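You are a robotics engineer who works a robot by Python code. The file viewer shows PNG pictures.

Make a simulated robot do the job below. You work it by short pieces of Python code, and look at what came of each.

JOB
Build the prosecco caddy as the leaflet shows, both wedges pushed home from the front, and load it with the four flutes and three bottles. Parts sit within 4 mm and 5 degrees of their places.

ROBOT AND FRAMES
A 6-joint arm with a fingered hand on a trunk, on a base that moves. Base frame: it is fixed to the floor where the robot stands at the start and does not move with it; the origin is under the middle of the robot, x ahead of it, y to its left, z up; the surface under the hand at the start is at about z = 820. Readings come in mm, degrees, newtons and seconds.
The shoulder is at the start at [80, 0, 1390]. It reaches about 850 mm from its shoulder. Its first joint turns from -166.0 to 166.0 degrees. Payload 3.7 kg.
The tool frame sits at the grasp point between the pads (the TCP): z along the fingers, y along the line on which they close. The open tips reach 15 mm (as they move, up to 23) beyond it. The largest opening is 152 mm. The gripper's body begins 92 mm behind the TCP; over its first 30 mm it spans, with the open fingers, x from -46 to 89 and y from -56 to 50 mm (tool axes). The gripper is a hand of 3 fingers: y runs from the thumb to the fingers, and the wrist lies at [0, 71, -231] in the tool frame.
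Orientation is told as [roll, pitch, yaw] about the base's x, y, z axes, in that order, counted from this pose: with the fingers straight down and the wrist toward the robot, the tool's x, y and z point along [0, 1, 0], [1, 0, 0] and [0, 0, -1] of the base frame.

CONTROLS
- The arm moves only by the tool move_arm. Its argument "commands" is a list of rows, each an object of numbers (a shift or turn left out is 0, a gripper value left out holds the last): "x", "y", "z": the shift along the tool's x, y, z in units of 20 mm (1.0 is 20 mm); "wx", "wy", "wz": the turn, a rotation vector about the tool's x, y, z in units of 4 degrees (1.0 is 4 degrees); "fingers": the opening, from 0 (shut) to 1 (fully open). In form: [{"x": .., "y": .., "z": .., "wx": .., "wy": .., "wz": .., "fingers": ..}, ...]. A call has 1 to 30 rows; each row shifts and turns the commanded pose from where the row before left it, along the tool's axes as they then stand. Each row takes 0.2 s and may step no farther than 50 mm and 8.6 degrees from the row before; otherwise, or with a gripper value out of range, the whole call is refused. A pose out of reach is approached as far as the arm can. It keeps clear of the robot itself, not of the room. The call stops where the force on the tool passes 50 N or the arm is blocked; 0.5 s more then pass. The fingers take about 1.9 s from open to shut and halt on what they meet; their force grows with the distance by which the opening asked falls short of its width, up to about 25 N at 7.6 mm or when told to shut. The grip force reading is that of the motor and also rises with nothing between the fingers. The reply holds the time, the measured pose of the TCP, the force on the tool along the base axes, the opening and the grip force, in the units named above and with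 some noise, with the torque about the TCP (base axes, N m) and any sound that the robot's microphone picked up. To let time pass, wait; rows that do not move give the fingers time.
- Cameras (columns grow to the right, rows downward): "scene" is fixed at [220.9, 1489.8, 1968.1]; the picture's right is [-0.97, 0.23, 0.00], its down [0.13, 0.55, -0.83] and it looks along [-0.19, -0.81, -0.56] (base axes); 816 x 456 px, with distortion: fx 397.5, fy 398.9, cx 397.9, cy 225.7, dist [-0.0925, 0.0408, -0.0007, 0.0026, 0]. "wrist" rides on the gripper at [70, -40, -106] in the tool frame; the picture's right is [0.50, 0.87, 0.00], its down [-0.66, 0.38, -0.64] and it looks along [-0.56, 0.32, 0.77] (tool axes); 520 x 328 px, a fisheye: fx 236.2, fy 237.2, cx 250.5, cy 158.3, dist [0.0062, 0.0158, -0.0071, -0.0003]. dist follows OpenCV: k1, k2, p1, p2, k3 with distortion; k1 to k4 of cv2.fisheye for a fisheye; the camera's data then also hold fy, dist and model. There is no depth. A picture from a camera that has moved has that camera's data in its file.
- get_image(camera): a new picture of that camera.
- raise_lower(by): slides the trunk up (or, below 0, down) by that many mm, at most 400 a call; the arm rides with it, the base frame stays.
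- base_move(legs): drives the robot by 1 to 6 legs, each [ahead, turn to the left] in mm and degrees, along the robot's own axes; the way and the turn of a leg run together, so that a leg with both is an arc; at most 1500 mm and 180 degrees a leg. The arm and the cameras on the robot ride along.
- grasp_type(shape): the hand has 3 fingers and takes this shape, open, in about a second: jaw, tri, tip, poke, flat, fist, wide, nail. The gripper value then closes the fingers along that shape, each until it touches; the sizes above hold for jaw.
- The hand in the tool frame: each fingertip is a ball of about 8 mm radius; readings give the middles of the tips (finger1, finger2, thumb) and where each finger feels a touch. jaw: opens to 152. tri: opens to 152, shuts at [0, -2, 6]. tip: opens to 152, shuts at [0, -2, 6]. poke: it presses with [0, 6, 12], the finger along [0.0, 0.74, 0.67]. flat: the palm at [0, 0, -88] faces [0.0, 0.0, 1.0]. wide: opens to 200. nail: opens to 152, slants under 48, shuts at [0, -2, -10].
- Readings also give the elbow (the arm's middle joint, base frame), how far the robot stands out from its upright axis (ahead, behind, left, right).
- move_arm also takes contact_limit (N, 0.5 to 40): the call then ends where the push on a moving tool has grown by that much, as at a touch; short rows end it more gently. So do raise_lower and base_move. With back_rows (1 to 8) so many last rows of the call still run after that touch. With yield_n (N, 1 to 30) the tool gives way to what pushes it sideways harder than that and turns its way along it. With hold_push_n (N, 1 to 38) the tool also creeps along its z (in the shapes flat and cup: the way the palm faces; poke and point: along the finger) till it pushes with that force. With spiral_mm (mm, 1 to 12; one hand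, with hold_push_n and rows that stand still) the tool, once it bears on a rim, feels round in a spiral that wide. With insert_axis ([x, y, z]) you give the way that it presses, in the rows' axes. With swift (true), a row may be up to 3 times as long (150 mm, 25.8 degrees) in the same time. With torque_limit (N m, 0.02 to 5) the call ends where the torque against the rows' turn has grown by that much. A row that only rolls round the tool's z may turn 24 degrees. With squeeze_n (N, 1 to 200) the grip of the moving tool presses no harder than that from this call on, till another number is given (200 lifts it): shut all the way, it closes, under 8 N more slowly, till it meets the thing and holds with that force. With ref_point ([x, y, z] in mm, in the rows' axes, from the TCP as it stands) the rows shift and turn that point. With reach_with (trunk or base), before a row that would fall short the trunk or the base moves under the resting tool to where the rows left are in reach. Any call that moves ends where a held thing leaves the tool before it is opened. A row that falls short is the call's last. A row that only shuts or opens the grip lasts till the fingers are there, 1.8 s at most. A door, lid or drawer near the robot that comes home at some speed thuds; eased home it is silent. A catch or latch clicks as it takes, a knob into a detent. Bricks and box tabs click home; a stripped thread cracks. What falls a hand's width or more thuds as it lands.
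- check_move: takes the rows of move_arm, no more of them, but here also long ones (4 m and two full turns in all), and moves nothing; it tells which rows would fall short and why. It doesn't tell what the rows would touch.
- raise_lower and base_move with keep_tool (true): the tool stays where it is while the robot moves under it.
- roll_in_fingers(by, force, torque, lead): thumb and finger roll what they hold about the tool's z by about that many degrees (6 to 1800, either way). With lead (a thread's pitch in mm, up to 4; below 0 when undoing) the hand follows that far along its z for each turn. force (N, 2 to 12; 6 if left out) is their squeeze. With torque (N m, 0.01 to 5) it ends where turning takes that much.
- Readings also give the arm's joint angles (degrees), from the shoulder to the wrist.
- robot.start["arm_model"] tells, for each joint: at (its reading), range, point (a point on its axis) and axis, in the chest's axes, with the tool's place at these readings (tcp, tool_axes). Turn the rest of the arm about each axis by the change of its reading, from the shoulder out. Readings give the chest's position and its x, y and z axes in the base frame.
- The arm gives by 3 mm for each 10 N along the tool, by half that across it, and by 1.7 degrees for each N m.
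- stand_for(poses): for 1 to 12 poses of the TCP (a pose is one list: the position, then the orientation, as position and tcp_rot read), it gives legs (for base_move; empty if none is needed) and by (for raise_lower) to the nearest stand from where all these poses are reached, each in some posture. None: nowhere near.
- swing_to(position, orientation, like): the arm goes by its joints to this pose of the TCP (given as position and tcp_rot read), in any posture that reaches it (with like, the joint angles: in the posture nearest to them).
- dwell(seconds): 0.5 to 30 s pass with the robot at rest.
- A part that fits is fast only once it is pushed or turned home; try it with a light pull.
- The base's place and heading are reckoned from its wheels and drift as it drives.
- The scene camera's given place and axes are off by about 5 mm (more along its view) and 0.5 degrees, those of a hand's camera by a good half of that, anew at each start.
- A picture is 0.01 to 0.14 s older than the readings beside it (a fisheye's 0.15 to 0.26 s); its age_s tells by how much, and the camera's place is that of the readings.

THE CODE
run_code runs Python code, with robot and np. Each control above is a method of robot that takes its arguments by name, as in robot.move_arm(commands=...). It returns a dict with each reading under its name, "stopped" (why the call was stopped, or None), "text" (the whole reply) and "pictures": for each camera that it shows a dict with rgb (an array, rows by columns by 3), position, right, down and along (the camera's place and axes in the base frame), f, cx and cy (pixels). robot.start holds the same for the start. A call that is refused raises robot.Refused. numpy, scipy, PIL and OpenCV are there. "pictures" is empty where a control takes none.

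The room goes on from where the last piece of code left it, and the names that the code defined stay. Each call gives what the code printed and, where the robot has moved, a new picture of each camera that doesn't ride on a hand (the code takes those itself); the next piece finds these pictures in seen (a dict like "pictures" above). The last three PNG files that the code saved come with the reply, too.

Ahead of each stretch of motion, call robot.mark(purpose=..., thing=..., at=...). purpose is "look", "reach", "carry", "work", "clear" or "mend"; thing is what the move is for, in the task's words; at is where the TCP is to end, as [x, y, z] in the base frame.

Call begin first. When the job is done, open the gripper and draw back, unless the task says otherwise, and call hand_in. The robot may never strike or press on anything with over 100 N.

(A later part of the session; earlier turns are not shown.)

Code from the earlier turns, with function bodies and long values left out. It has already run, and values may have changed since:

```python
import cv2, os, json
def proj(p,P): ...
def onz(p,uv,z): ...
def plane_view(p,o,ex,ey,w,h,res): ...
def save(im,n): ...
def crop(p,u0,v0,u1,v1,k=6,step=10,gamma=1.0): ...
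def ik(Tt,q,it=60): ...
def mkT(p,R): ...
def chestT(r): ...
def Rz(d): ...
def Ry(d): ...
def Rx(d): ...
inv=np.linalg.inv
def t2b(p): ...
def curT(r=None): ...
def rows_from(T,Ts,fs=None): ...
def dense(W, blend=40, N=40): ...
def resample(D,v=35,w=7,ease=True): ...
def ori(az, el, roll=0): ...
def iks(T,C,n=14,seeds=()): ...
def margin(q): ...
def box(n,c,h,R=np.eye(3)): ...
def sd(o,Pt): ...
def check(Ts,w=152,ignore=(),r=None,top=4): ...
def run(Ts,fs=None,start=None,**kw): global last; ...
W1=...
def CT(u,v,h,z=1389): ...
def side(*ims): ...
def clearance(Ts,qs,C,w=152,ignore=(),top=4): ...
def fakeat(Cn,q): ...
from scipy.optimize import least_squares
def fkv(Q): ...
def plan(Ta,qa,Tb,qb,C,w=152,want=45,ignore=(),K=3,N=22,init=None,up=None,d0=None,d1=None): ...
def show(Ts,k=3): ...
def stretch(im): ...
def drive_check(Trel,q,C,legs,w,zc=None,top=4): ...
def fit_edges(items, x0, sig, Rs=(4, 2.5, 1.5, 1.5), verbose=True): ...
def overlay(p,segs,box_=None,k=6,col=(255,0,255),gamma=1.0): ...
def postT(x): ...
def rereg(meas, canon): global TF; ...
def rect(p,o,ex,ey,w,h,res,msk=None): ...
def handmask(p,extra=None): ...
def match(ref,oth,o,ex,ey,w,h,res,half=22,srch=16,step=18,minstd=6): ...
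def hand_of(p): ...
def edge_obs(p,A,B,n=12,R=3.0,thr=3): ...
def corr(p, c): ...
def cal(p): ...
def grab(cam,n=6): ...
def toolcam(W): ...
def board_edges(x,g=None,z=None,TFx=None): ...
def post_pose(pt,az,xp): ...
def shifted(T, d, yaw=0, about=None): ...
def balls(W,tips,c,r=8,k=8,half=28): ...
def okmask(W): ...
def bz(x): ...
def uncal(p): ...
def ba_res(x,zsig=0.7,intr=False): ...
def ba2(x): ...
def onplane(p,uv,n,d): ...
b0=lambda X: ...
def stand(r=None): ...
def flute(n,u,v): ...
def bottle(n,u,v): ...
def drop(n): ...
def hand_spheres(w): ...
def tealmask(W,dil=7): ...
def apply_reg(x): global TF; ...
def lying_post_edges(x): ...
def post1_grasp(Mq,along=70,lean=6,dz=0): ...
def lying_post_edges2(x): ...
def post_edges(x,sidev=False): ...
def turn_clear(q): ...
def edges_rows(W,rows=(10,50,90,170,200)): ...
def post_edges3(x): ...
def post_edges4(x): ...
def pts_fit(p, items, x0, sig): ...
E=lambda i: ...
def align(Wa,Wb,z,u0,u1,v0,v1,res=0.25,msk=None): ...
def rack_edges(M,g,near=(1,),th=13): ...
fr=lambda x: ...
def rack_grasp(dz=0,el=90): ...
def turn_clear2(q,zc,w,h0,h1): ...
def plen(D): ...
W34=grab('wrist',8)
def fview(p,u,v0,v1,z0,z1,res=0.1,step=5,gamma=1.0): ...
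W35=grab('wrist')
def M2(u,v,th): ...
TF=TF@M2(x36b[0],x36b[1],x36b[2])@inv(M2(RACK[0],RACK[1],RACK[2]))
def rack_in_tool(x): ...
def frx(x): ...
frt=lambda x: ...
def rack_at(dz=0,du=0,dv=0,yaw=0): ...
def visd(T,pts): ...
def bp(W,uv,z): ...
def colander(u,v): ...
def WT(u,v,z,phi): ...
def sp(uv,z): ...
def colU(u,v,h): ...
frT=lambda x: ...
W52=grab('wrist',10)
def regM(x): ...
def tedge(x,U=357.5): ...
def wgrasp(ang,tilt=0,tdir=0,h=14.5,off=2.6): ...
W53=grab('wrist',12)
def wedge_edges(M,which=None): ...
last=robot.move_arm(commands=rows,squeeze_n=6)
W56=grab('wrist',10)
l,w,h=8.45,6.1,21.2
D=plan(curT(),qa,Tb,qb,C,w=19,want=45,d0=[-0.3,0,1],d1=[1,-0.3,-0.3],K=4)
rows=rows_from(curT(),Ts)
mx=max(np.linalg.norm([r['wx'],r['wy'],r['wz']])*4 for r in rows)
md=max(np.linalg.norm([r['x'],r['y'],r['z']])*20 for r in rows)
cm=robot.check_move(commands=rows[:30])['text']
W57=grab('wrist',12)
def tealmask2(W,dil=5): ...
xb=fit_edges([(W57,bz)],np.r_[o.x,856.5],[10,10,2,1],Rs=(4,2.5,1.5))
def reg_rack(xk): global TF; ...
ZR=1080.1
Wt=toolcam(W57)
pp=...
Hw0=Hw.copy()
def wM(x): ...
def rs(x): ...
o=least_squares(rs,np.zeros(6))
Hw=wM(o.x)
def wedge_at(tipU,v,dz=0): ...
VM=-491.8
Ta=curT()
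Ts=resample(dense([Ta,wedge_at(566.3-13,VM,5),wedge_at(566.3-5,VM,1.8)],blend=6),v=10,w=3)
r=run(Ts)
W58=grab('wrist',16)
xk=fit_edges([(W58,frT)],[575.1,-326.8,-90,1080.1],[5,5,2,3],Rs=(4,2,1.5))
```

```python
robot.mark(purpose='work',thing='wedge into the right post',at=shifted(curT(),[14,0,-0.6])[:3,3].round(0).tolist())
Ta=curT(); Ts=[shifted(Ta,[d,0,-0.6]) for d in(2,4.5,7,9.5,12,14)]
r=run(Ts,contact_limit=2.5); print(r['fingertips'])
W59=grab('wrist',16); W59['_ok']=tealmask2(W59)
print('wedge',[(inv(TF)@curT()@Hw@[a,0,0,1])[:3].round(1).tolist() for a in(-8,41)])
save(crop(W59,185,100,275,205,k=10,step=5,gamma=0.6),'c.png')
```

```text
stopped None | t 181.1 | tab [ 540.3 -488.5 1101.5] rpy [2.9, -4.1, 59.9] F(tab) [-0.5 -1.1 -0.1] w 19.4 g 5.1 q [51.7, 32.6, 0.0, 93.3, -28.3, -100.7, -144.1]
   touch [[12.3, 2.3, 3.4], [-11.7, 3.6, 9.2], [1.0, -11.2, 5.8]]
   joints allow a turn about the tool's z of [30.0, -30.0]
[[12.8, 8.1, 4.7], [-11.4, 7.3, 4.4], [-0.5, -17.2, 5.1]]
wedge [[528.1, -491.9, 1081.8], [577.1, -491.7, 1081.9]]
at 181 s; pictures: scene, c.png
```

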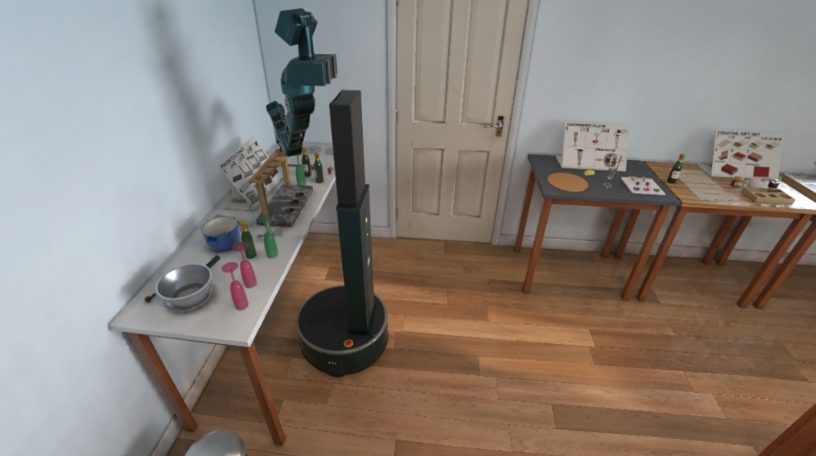

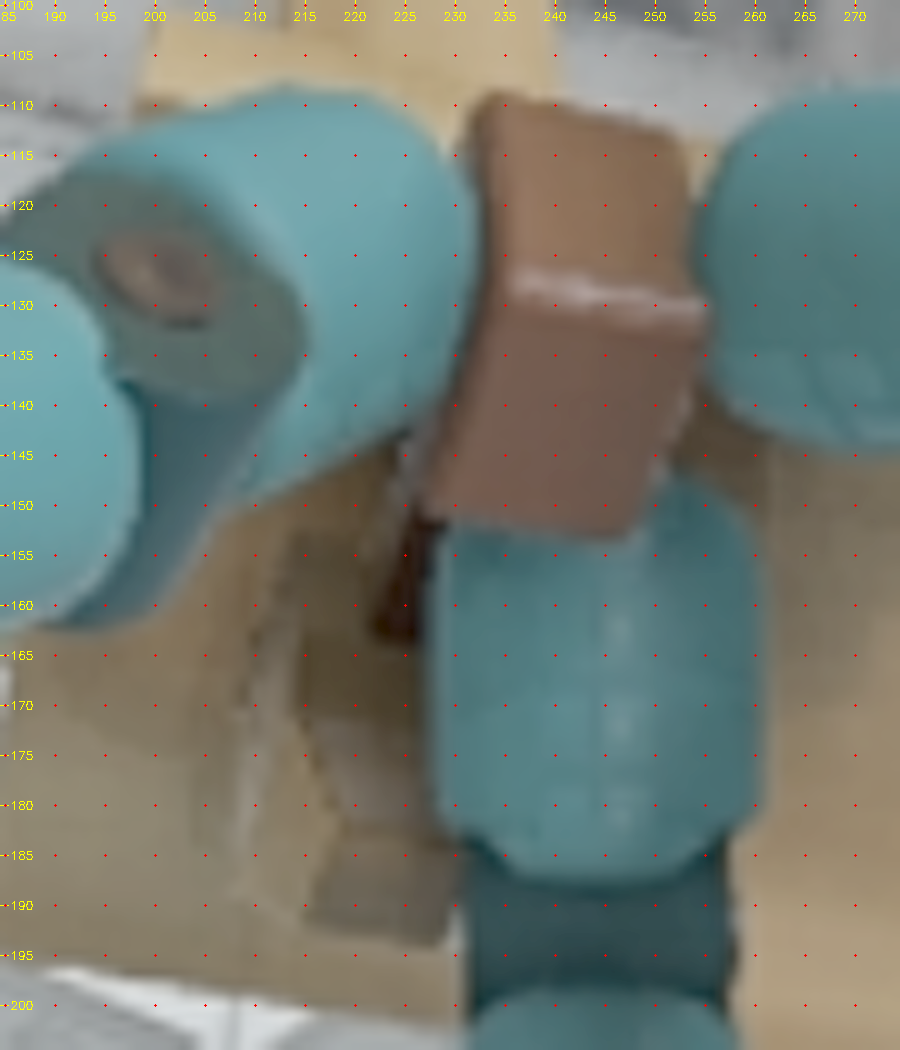

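```python
def push_pose(tipU,v,az,lean=15,h=14.5,tip=(-7.3,4.2,6)):
    R=Ry(-lean)@ori(az,90); return TF@mkT(np.array([tipU,v,ZR+h])-R@np.array(tip),R)
Ta=curT(); Tt=inv(TF)@Ta; az0=np.degrees(np.arctan2(Tt[1,0],Tt[0,0])); print(az0)
ZR=1080.6; VM=-491.3
Pb=push_pose(528-8-13,VM,160)
for U_ in(507,540):
    T=push_pose(U_,VM,160); q,e=ik(inv(chestT(last))@T,np.array(last['joint angles'])); print(q.round(0),clearance([T],[q],chestT(last),0))
HELD=[]
T1=shifted(Ta,[-2.5,0,0]); T2=shifted(Ta,[-4,0,25]); T3=shifted(Pb,[-2,0,24])
Ts=resample(dense([T1,T2,T3,Pb],blend=8),v=13,w=4); qs=check(Ts,20,ignore=('rack',)); show(Ts,1)
```

```text
169.0887497518257
[  63.   23.    0.  109.  -17.  -98. -136.] [('rack', (9, 'wedge', 0)), ('postRten', (30, 'wedge', 0)), ('postR', (35, 'wedge', 0)), ('column', (82, 'upper', 0))]
[  59.   25.    0.  105.  -19.  -97. -132.] [('postRten', (-3, 'wedge', 0)), ('rack', (0, 'wedge', 0)), ('postR', (19, 'wedge', 0)), ('column', (82, 'upper', 0))]
rows 11 ikerr 0.0 margin 11.0 maxdq 3.0 qend [  63.   23.    0.  109.  -17.  -98. -136.] [('postRten', (-1, 'finger', 0)), ('postR', (24, 'finger', 0)), ('column', (82, 'upper', 0)), ('fluteGRfoot', (83, 'thumb', 10))]
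[[538, -488, 1106], [537, -488, 1115], [534, -489, 1125], [527, -489, 1126], [519, -490, 1125], [512, -491, 1124], [504, -492, 1124], [497, -493, 1121], [497, -493, 1110], [497, -493, 1102], [497, -493, 1099]]
at 181 s; pictures: none, as the robot has not moved
```

```python
robot.mark(purpose='work',thing='push the right wedge home',at=push_pose(538,VM,160)[:3,3].round(0).tolist())
Tall=[T1,T1]+Ts; fs=[30/152,30/152,30/152,30/152,30/152,20/152,8/152]+[0]*(len(Ts)-5)
r=run(Tall,fs,squeeze_n=200); print(r['fingertips'])
W60=grab('wrist',12); W60['_ok']=tealmask2(W60)
xk=fit_edges([(W60,frT)],[573.4,-325.7,-90,1080.8],[5,5,2,3],Rs=(4,2,1.5))
save(overlay(W60,frT(xk),box_=(0,0,520,328),k=2),'o.png')
save(crop(W60,185,110,295,235,k=8,step=5,gamma=0.6),'c.png')
```

```text
stopped None | t 184.0 | tab [ 498.1 -492.7 1098.2] rpy [-14.1, -5.2, 51.7] F(tab) [0.1 0.3 0.2] w 0.1 g 24.4 q [62.6, 22.7, 0.0, 109.2, -16.6, -97.8, -135.7]
   joints allow a turn about the tool's z of [30.0, -40.0]
[[6.1, 3.2, 4.6], [-5.5, 2.8, 6.5], [0.8, -6.3, 6.4]]
fit [ 572.76 -325.62  -90.23 1079.79] sd [0.31 0.17 0.11 0.16] rms px 0.48 n 55
at 184 s; pictures: scene, o.png, c.png
```

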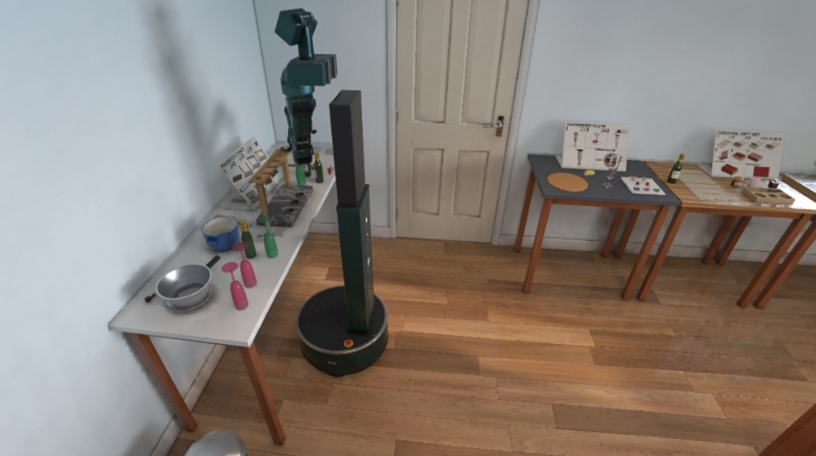

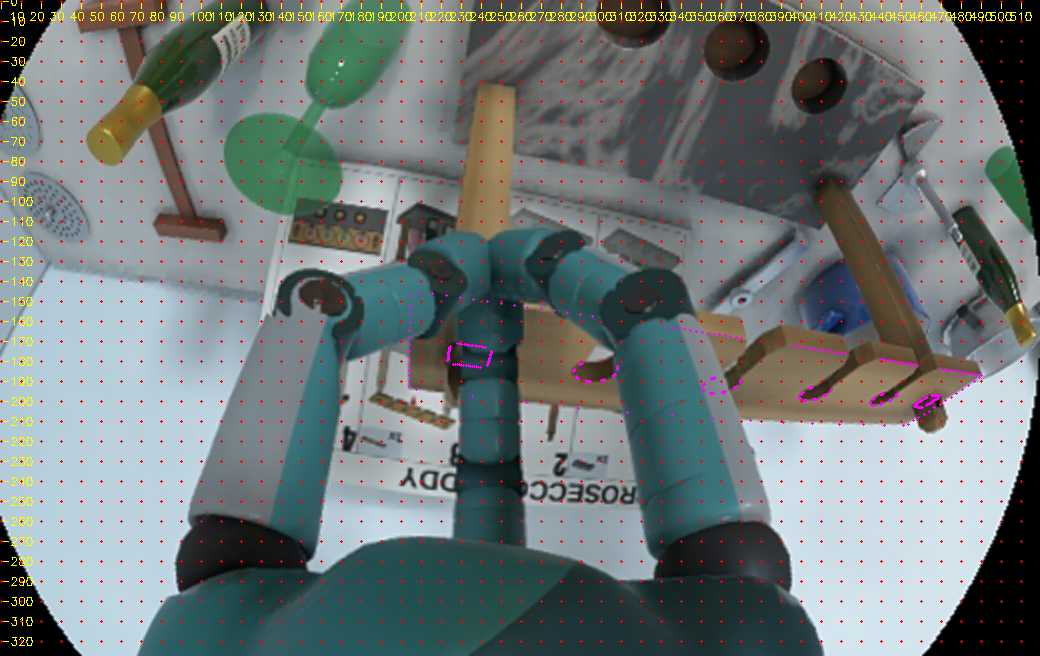

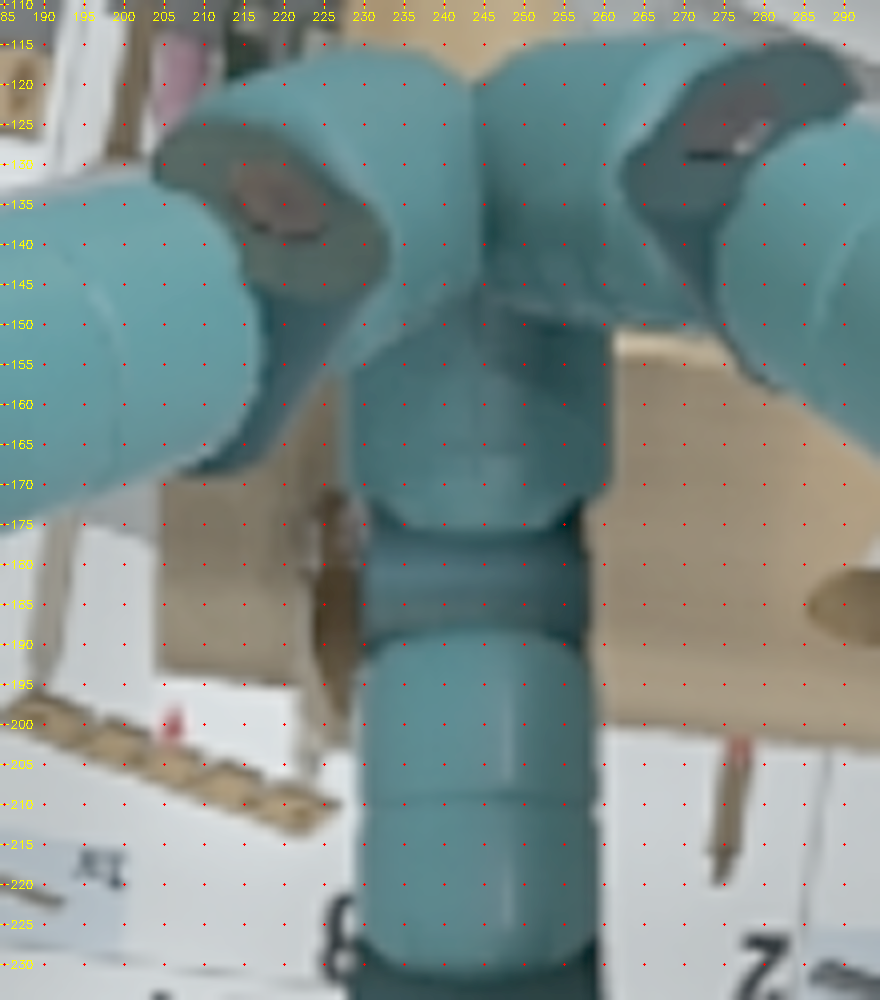

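```python
Ta=curT(); Ts=[shifted(Ta,[d,0.3,0]) for d in(4,9,14,19,23,26,29,32,35,37)]
r=run(Ts,contact_limit=8); print(r['text'])
W61=grab('wrist',12); W61['_ok']=tealmask2(W61)
xk=fit_edges([(W61,frT)],[572.8,-325.7,-90,1080],[5,5,2,3],Rs=(4,2,1.5))
save(crop(W61,185,110,295,235,k=8,step=5,gamma=0.6),'c.png')
```

```text
stopped None | t 186.4 | tab [ 532.4 -493.  1098.7] rpy [-14.2, -5.0, 51.6] F(tab) [-2.4 -0.7  1.3] w 0.1 g 24.8 q [58.1, 25.2, 0.0, 105.0, -19.2, -97.1, -131.8]
   joints allow a turn about the tool's z of [30.0, -40.0]
time_s: 186.4
position: [336.2, -644.4, 1098.7]
tcp_rot: [-14.2, -5.0, 51.6]
wrist_force: [-2.5, 0.1, 1.3]
ft_torque: [0.0, -0.02, 0.0]
width: 0.1
grip_force: 24.8
shape: jaw
fingertips: [[6.1, 3.2, 4.6], [-5.5, 2.8, 6.5], [0.8, -6.3, 6.4]]
joint angles: [58.1, 25.2, 0.0, 105.0, -19.2, -97.1, -131.8]
elbow: [274.2, -354.9, 1184.3]
joints allow a turn about the tool's z of: [30.0, -40.0]
trunk travel left (down, up): [-840.0, 0.0]
robot x, y, heading: [165.2, -148.6, -19.8]
stands out: [368.0, 268.0, 304.0, 460.0]
chest position: [163.6, -150.7, 1479.8]
chest axes: [[0.9414, -0.3374, 0.0008], [0.3374, 0.9414, 0.0001], [-0.0008, 0.0002, 1.0]]
fit [ 577.52 -325.48  -89.68 1079.23] sd [0.3  0.3  0.12 0.19] rms px 0.54 n 43
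at 187 s; pictures: scene, c.png
```

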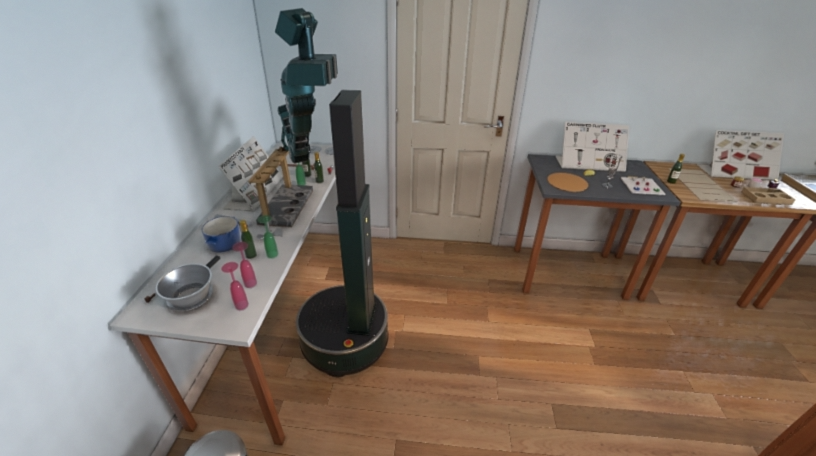

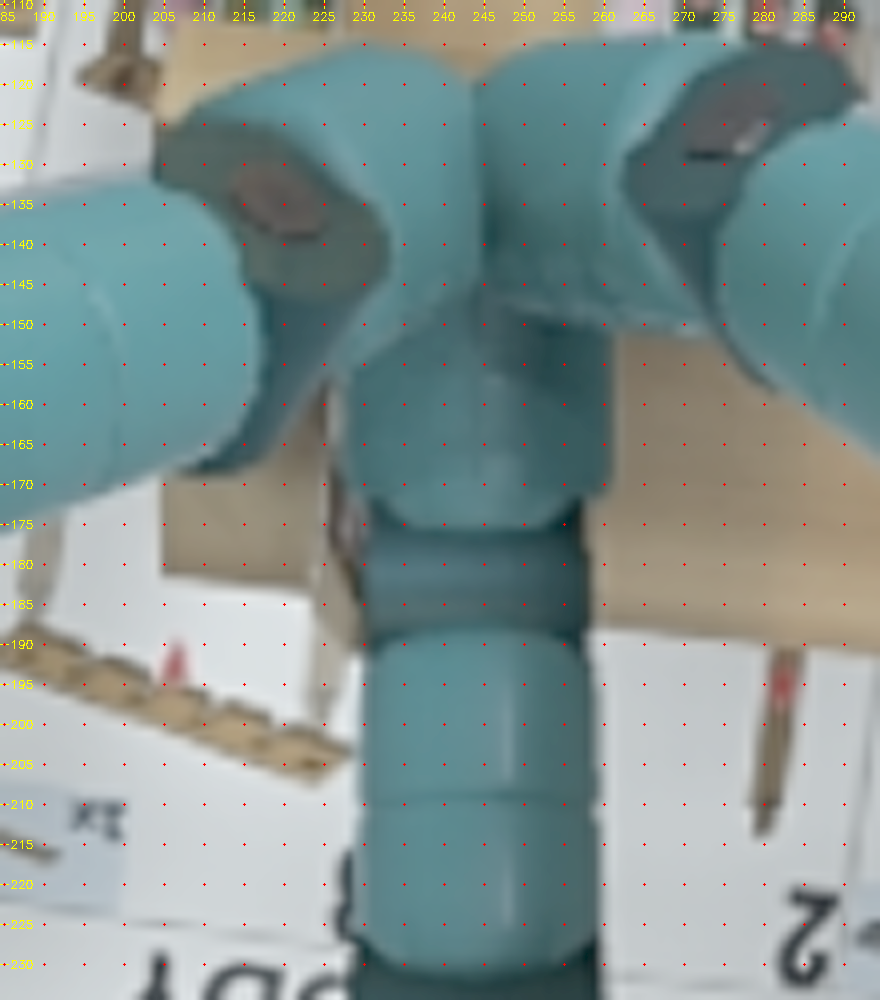

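```python
for W in(W58,W60,W61): xb=fit_edges([(W,bz)],[0,0,0,856.5],[10,10,2,.3],Rs=(4,2.5,1.5))
save(overlay(W61,frT(xk)+bz(xb),box_=(0,0,520,328),k=2),'o.png')
S=grab('scene',10); save(crop(S,235,130,335,240,k=8,gamma=0.8),'s.png')
```

```text
fit [ -2.26   0.48  -0.16 856.58] sd [0.14 0.16 0.08 0.24] rms px 0.4 n 89
fit [ -3.28   0.67  -0.34 856.57] sd [0.16 0.17 0.08 0.22] rms px 0.41 n 84
fit [ -2.63  -0.5   -0.27 855.73] sd [0.2  0.23 0.08 0.34] rms px 0.49 n 71
at 187 s; pictures: o.png, s.png
```

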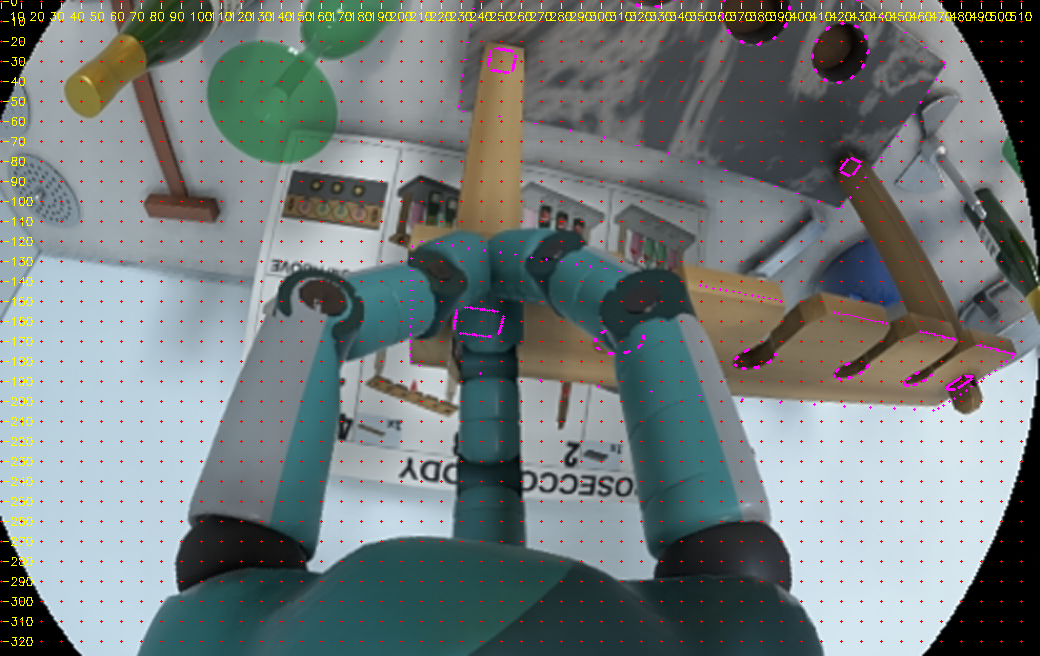

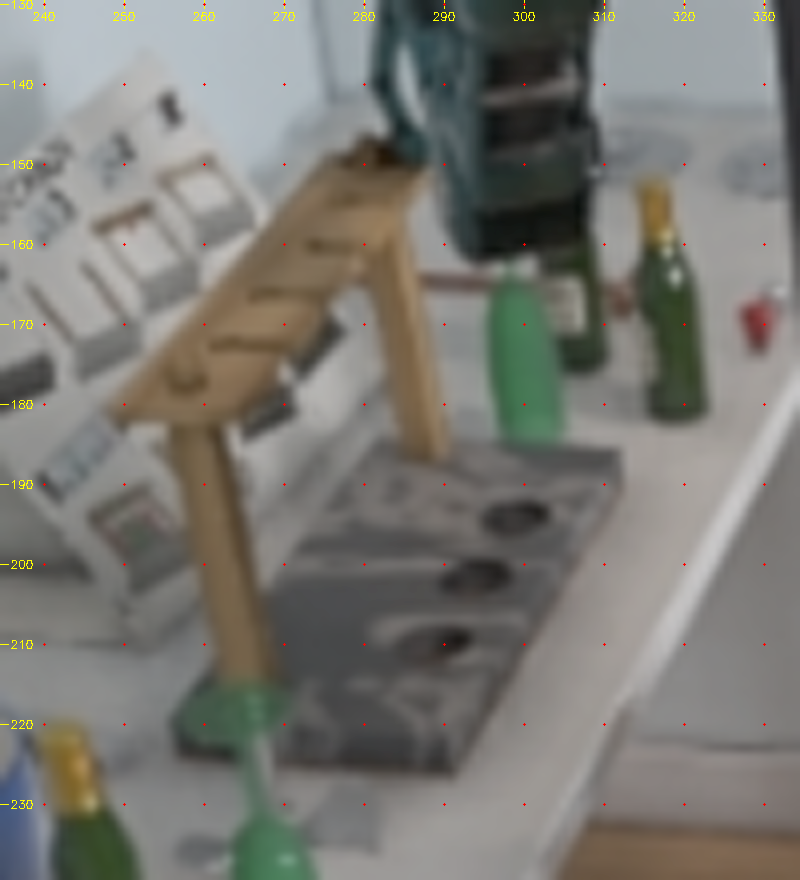

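```python
Ta=curT(); Ts=[shifted(Ta,[d,0,0]) for d in(1.5,3,4.5,6,7.5,7.5,7.5)]
r=run(Ts,contact_limit=6); print(r['text'][-400:])
W62=grab('wrist',12); W62['_ok']=tealmask2(W62)
xk=fit_edges([(W62,frT)],xk+[2,0,0,0],[5,5,2,3],Rs=(4,2,1.5))
xb=fit_edges([(W62,bz)],[-2.6,0,0,856.5],[10,10,2,.3],Rs=(4,2.5,1.5))
save(overlay(W62,frT(xk)+bz(xb),box_=(0,0,520,328),k=2),'o.png')
```

```text
stopped stopped in row 5: the force on the tool changed by as much as was asked; the commanded pose now lies on the row's line, as far along as the tool got | t 188.6 | tab [ 534.2 -492.6 1100.7] rpy [-14.3, -5.1, 51.7] F(tab) [-4.3  0.3  2.6] w 0.1 g 25.0 q [57.9, 25.4, 0.0, 104.6, -19.2, -97.0, -131.5]
   joints allow a turn about the tool's z of [30.0, -40.0]
   stopped in row 5 the force on the tool changed by as much as was asked; the commanded pose now lies on the row's line, as far along as the tool got
avel left (down, up): [-840.0, 0.0]
robot x, y, heading: [165.3, -148.6, -19.8]
stands out: [370.0, 268.0, 304.0, 461.0]
chest position: [164.1, -150.7, 1480.6]
chest axes: [[0.9415, -0.3371, 0.0013], [0.3371, 0.9415, -0.0003], [-0.0011, 0.0007, 1.0]]
stopped in row 5: the force on the tool changed by as much as was asked; the commanded pose now lies on the row's line, as far along as the tool got
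fit [ 577.32 -325.62  -89.67 1080.04] sd [0.33 0.32 0.12 0.2 ] rms px 0.59 n 44
fit [ -2.99  -0.14  -0.33 856.49] sd [0.18 0.2  0.08 0.22] rms px 0.5 n 73
at 189 s; pictures: scene, o.png
```

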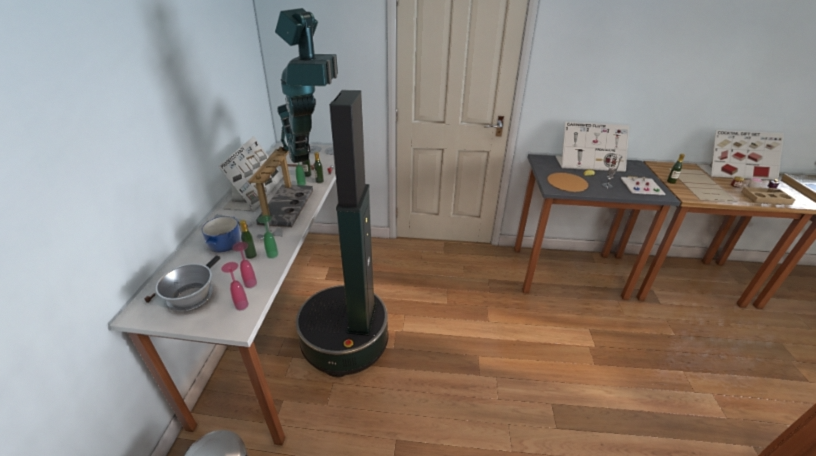

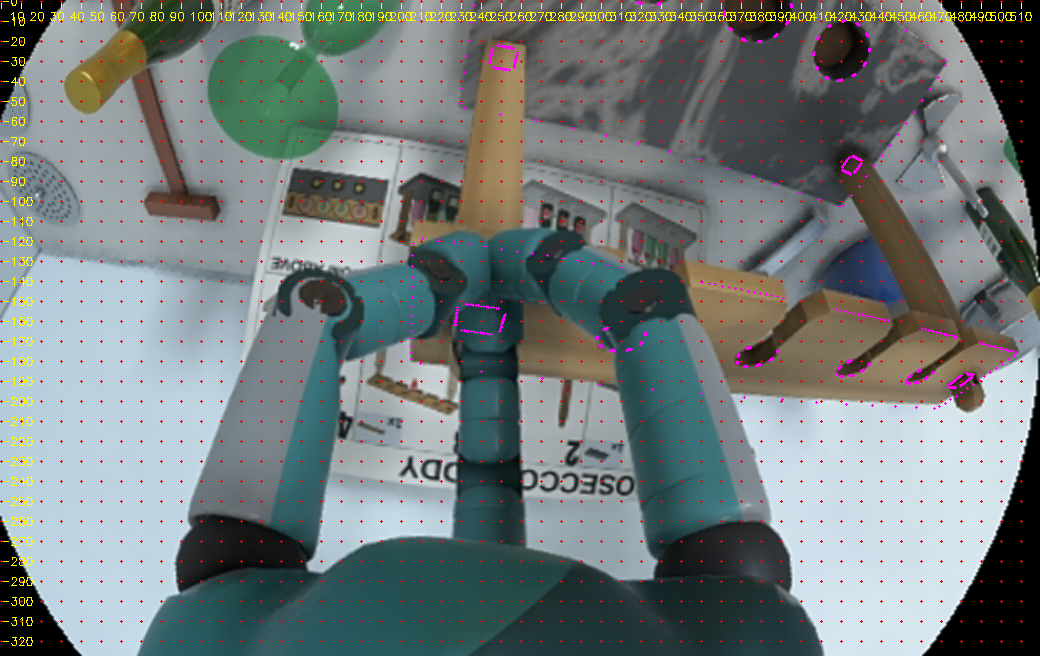

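```python
Ta=curT(); Tb=shifted(Ta,[-22,14,52]); 
robot.mark(purpose='clear',thing='right wedge',at=Tb[:3,3].round(0).tolist())
Ts=resample(dense([Ta,shifted(Ta,[-16,0,8]),Tb],blend=10),v=16,w=4); qs=check(Ts,10,ignore=('rack',)); show(Ts,1)
r=run(Ts,[0,0,0,20/152,40/152,40/152,40/152,40/152][:len(Ts)])
W63=grab('wrist',16); W63['_ok']=tealmask2(W63)
xk=fit_edges([(W63,frT)],[574,-325.7,-90,1080.5],[5,5,2,3],Rs=(4,2,1.5))
xb=fit_edges([(W63,bz)],[-2.6,0,0,856.5],[10,10,2,.3],Rs=(4,2.5,1.5))
m=proj(W63,t2b([565,-492,1090])[None]).ravel().astype(int)
save(overlay(W63,frT(xk),box_=(0,0,520,328),k=2),'o.png')
save(crop(W63,m[0]-40,m[1]-40,m[0]+40,m[1]+40,k=12,step=5,gamma=0.6),'c.png')
```

```text
rows 6 ikerr 0.0 margin 7.0 maxdq 3.0 qend [  60.   28.    0.  114.  -19. -108. -137.] [('postRten', (12, 'finger', 0)), ('postR', (29, 'finger', 0)), ('column', (83, 'upper', 0)), ('fluteGRfoot', (84, 'thumb', 0))]
[[529, -493, 1103], [520, -492, 1110], [516, -488, 1124], [514, -483, 1139], [513, -480, 1148], [512, -479, 1153]]
stopped None | t 190.2 | tab [ 513.4 -477.9 1150.8] rpy [-14.1, -5.0, 51.7] F(tab) [ 0.1  0.6 -0.6] w 38.6 g 0.1 q [59.4, 27.7, 0.0, 114.7, -19.3, -108.3, -136.8]
   joints allow a turn about the tool's z of [10.0, -40.0]
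fit [ 572.97 -325.57  -89.97 1080.77] sd [0.23 0.3  0.06 0.23] rms px 0.47 n 51
fit [ -3.74   1.06  -0.21 857.05] sd [0.25 0.3  0.09 0.43] rms px 0.5 n 65
at 190 s; pictures: scene, o.png, c.png
```

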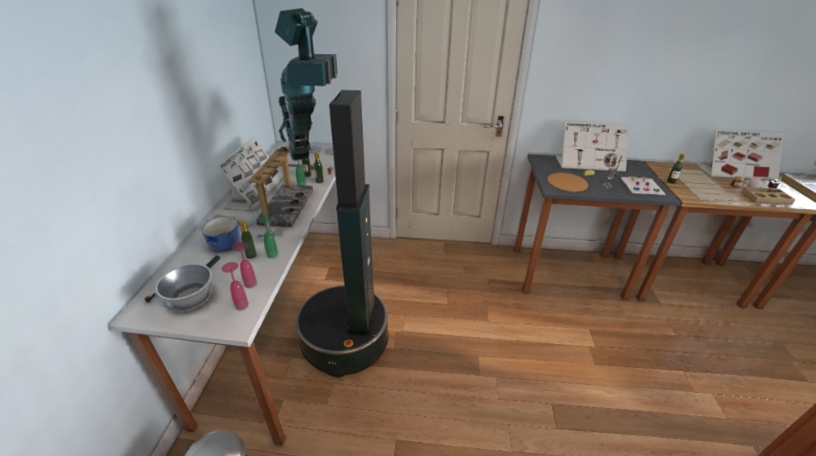

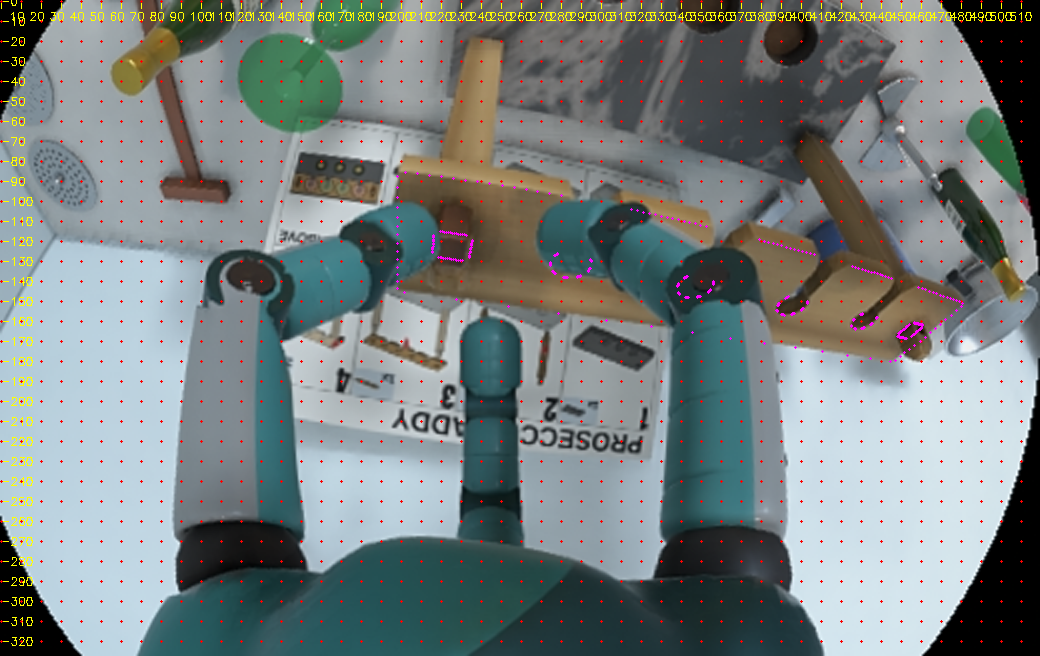

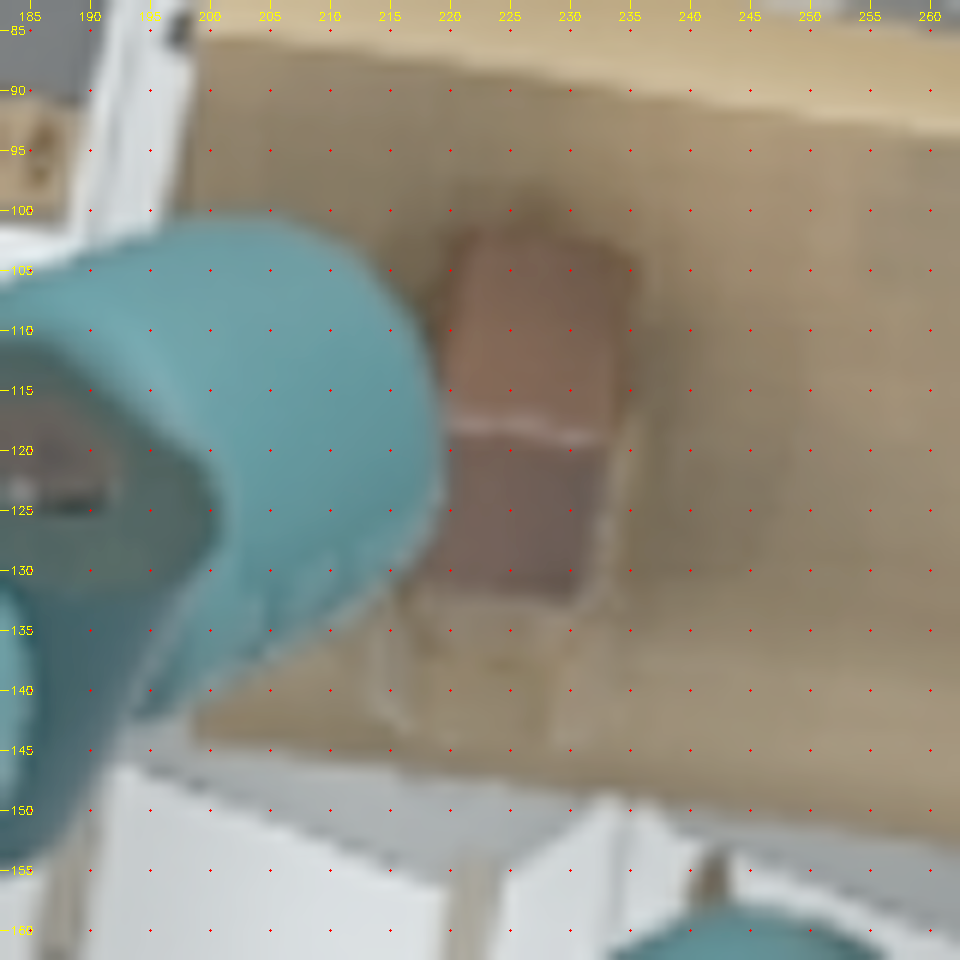

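```python
zt=xk[3]
print('back bottom',bp(W63,(228,102.2),zt),'back top',bp(W63,(226.5,118.4),zt+21.2),'front top',bp(W63,(224,132.4),zt+21.2),'tenon face',xk[0]-8.8,'rack front',bp(W63,(230,89.3),zt))
reg_rack(xk)
box('wedgeR',[558,-492.2,1091],[8.5,6,10.6])
print('GR foot',bp(W63,(144,40.5),1019),bp(W57,(110.5,72.5),1019),'R2 top',bp(W63,(63.5,38),1012))
res_=[]
armn=('upper','elbow','fore')
for ang,tl in ((0,((0,0),(5,270),(10,200))),(300,((0,0),(10,100),(10,150),(6,60)))):
  for tilt,tdir in tl:
    T=WT(868,452,821,-90)@wgrasp(ang,tilt,tdir); best=[]
    for u,v,h in((280,240,0),(280,240,30),(310,230,30),(340,200,0),(340,220,15),(360,200,0),(265,220,55),(300,150,20)):
        if np.hypot(418-u,550-v)<325 or colU(u,v,h)>335: continue
        for z in(1300,1340,1380,1420):
            C=CT(u,v,h,z)
            for q in iks(T,C,0,seeds=[[-20,50,0,50,-40,-60,-130]]):
                c_=clearance([T],[q],C,34,ignore=('table',),top=8)
                ca=min([b[0] for a,b in c_ if b[1] in armn]+[60]); ch=[(a,b[0],b[1]) for a,b in c_ if b[1] not in armn]
                best.append((round(min(ca,margin(q)*2)),u,v,h,z,ca,q.round(0).astype(int).tolist(),[x for x in ch if x[0] in('wall','colander')]))
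    print(ang,tilt,tdir)
    for b in sorted(best,key=lambda a:-a[0])[:3]: print('   ',b)
```

```text
back bottom [ 546.6 -490.9 1080.8] back top [ 545.3 -490.  1102. ] front top [ 563.  -490.6 1102. ] tenon face 564.1689945757581 rack front [ 531.8 -490.8 1080.8]
stand [ 212.3  -84.7   -0.8 1480. ]
GR foot [ 529.3 -592.  1019. ] [ 531.2 -592.6 1019. ] R2 top [ 528.1 -709.1 1012. ]
0 0 0
    (60, 340, 220, 15, 1420, 60, [-14, 25, 0, 62, -23, -52, -142], [('wall', 12, 'thumbbase'), ('colander', 18, 'fingerbase')])
    (60, 360, 200, 0, 1420, 60, [-35, 25, 0, 61, -27, -55, -135], [('wall', 12, 'thumbbase'), ('colander', 18, 'fingerbase')])
    (58, 340, 200, 0, 1420, 60, [-34, 29, 0, 54, -27, -52, -135], [('wall', 12, 'thumbbase'), ('colander', 18, 'fingerbase')])
0 5 270
    (60, 340, 200, 0, 1420, 60, [-35, 25, 0, 59, -32, -50, -131], [('colander', 12, 'fingerbase'), ('wall', 17, 'thumbbase')])
    (58, 360, 200, 0, 1420, 58, [-37, 22, 0, 65, -32, -53, -131], [('colander', 12, 'fingerbase'), ('wall', 17, 'thumbbase')])
    (57, 310, 230, 30, 1420, 60, [5, 25, 0, 59, -25, -45, -144], [('colander', 12, 'fingerbase'), ('wall', 17, 'thumbbase')])
0 10 200
    (60, 340, 220, 15, 1420, 60, [-19, 27, 0, 56, -37, -54, -135], [('colander', 14, 'fingerbase'), ('wall', 15, 'thumbbase')])
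    (56, 340, 200, 0, 1380, 56, [-39, 30, 0, 59, -36, -62, -135], [('colander', 14, 'fingerbase'), ('wall', 15, 'thumbbase')])
    (56, 360, 200, 0, 1420, 60, [-40, 28, 0, 53, -40, -57, -128], [('colander', 14, 'fingerbase'), ('wall', 15, 'thumbbase')])
300 0 0
    (44, 310, 230, 30, 1340, 60, [2, 42, 0, 47, -40, -88, -91], [('colander', 7, 'fingerbase'), ('wall', 26, 'palm')])
    (40, 340, 200, 0, 1340, 60, [-37, 43, 0, 45, -40, -93, -83], [('colander', 7, 'fingerbase'), ('wall', 26, 'palm')])
    (40, 340, 220, 15, 1340, 60, [-18, 37, 0, 56, -40, -95, -90], [('colander', 7, 'fingerbase'), ('wall', 26, 'palm')])
300 10 100
    (29, 340, 220, 15, 1300, 60, [-16, 47, 0, 46, -37, -101, -97], [('wall', 2, 'palm'), ('colander', 16, 'fingerbase')])
    (25, 360, 200, 0, 1300, 60, [-36, 48, 0, 43, -36, -103, -92], [('wall', 2, 'palm'), ('colander', 16, 'fingerbase')])
    (12, 340, 220, 15, 1340, 60, [-16, 50, 0, 31, -36, -91, -89], [('wall', 2, 'palm'), ('colander', 16, 'fingerbase')])
300 10 150
    (29, 340, 220, 15, 1300, 60, [-20, 47, 0, 44, -45, -101, -93], [('wall', 14, 'palm'), ('colander', 15, 'fingerbase')])
    (25, 360, 200, 0, 1300, 60, [-40, 49, 0, 39, -44, -102, -88], [('wall', 14, 'palm'), ('colander', 15, 'fingerbase')])
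    (11, 310, 230, 30, 1300, 60, [0, 53, 0, 30, -45, -92, -91], [('wall', 14, 'palm'), ('colander', 15, 'fingerbase')])
300 6 60
    (41, 340, 220, 15, 1340, 60, [-16, 40, 0, 52, -35, -94, -93], [('colander', 11, 'fingerbase'), ('wall', 14, 'palm')])
    (40, 310, 230, 30, 1300, 60, [4, 45, 0, 51, -35, -95, -99], [('colander', 11, 'fingerbase'), ('wall', 14, 'palm')])
    (37, 360, 200, 0, 1340, 60, [-36, 41, 0, 50, -35, -97, -88], [('colander', 11, 'fingerbase'), ('wall', 14, 'palm')])
at 190 s; pictures: none, as the robot has not moved
```

```python
im=crop(W63,205,105,245,150,k=22,step=5,gamma=1.0).astype(float)
lo,hi=np.percentile(im,2),np.percentile(im,99); im=np.clip((im-lo)/(hi-lo)*255,0,255).astype(np.uint8)
def box3(c,h,top=None):
    f=lambda a,b,z:t2b([c[0]+a,c[1]+b,z]); E=[]
    for z,hh in top:
        for s in(-1,1): E+=[(f(-hh[0],s*hh[1],z),f(hh[0],s*hh[1],z)),(f(s*hh[0],-hh[1],z),f(s*hh[0],hh[1],z))]
    return E
E=box3((575.1,-492.2),None,[(zt+23.7,(4.3,4.3)),(zt+18.3,(8.5,8.5))])+box3((575.1-8.5-8.45,-492.2),None,[(zt+21.2,(8.45,6.1)),(zt,(8.45,6.1))])
save(side(im,overlay(W63,E,box_=(205,95,245,150),k=18,gamma=0.7)),'c.png')
save(side(crop(W1,340,30,400,110,k=9),crop(W35,205,115,380,290,k=4)),'l.png')
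```

```text
at 190 s; pictures: c.png, l.png
```

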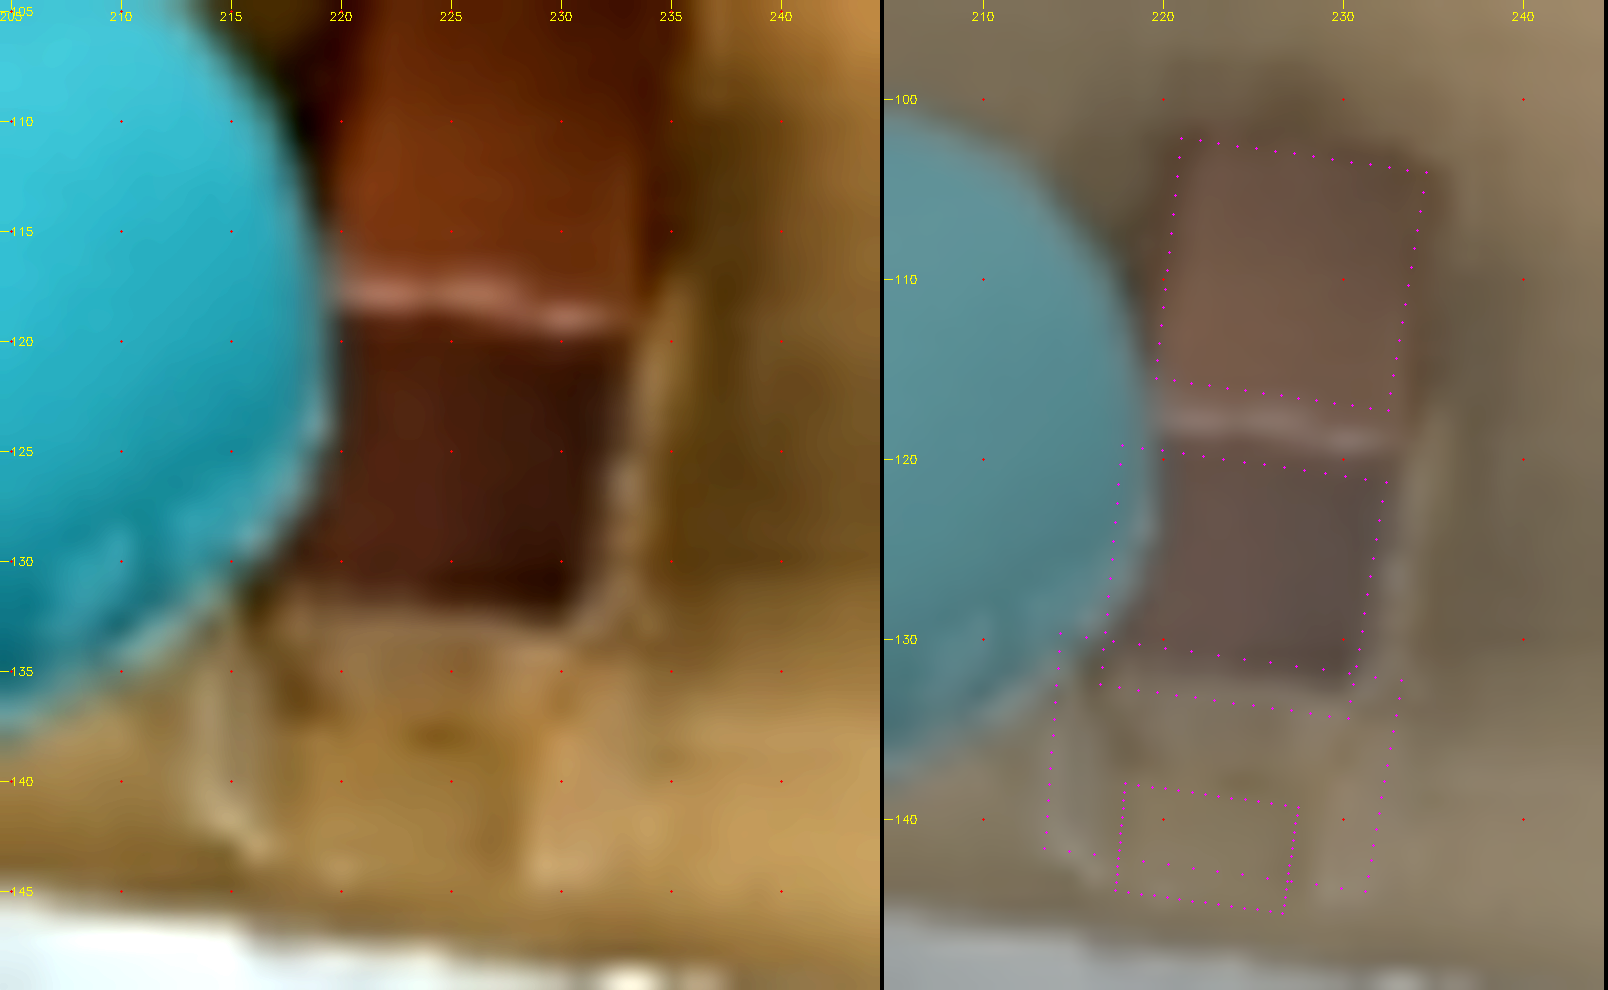

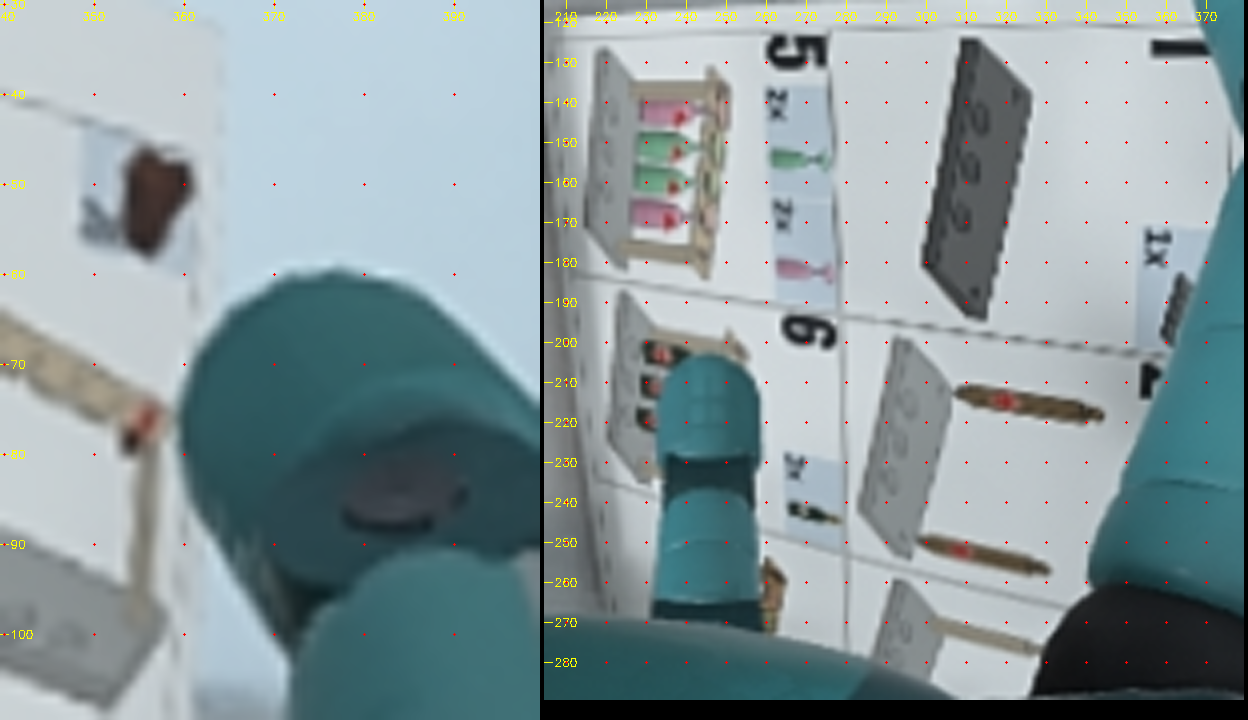

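```python
def axis_view(W,c,z0=815,z1=1030,half=45,res=0.3,gamma=1.0):
    c=np.array(c,float); d=c[:2]-W['position'][:2]; d/=np.linalg.norm(d); rt=np.array([d[1],-d[0],0])
    im=plane_view(W,np.r_[c[:2],z1]-rt*half,rt,[0,0,-1],2*half,z1-z0,res).copy()
    if gamma!=1: im=(255*(im/255.)**gamma).astype(np.uint8)
    for z in range(int(np.ceil(z0/10)*10),int(z1),10):
        r=int((z1-z)/res); cv2.putText(im,str(z),(2,r+4),0,0.35,(0,0,255),1)
        for y in range(-40,41,10): cv2.circle(im,(int((half+y)/res),r),1,(0,0,255),-1)
    return im
ims=[]
for W,c in((W53,np.ravel(onz(W52,(248.5,20),1019))),(W56,np.ravel(onz(W52,(248.5,20),1019))),(W60,t2b([531,-592,0])+[0,0,0]),(W34,None)):
    if c is not None: ims.append(axis_view(W,c))
save(side(*ims),'c.png')
ims=[cv2.resize(globals()['W%d'%i]['rgb'],None,fx=0.75,fy=0.75) for i in range(11,35)]
save(np.vstack([side(*ims[i:i+4]) for i in range(0,24,4)]),'c2.png')
```

```text
at 190 s; pictures: c.png, c2.png
```

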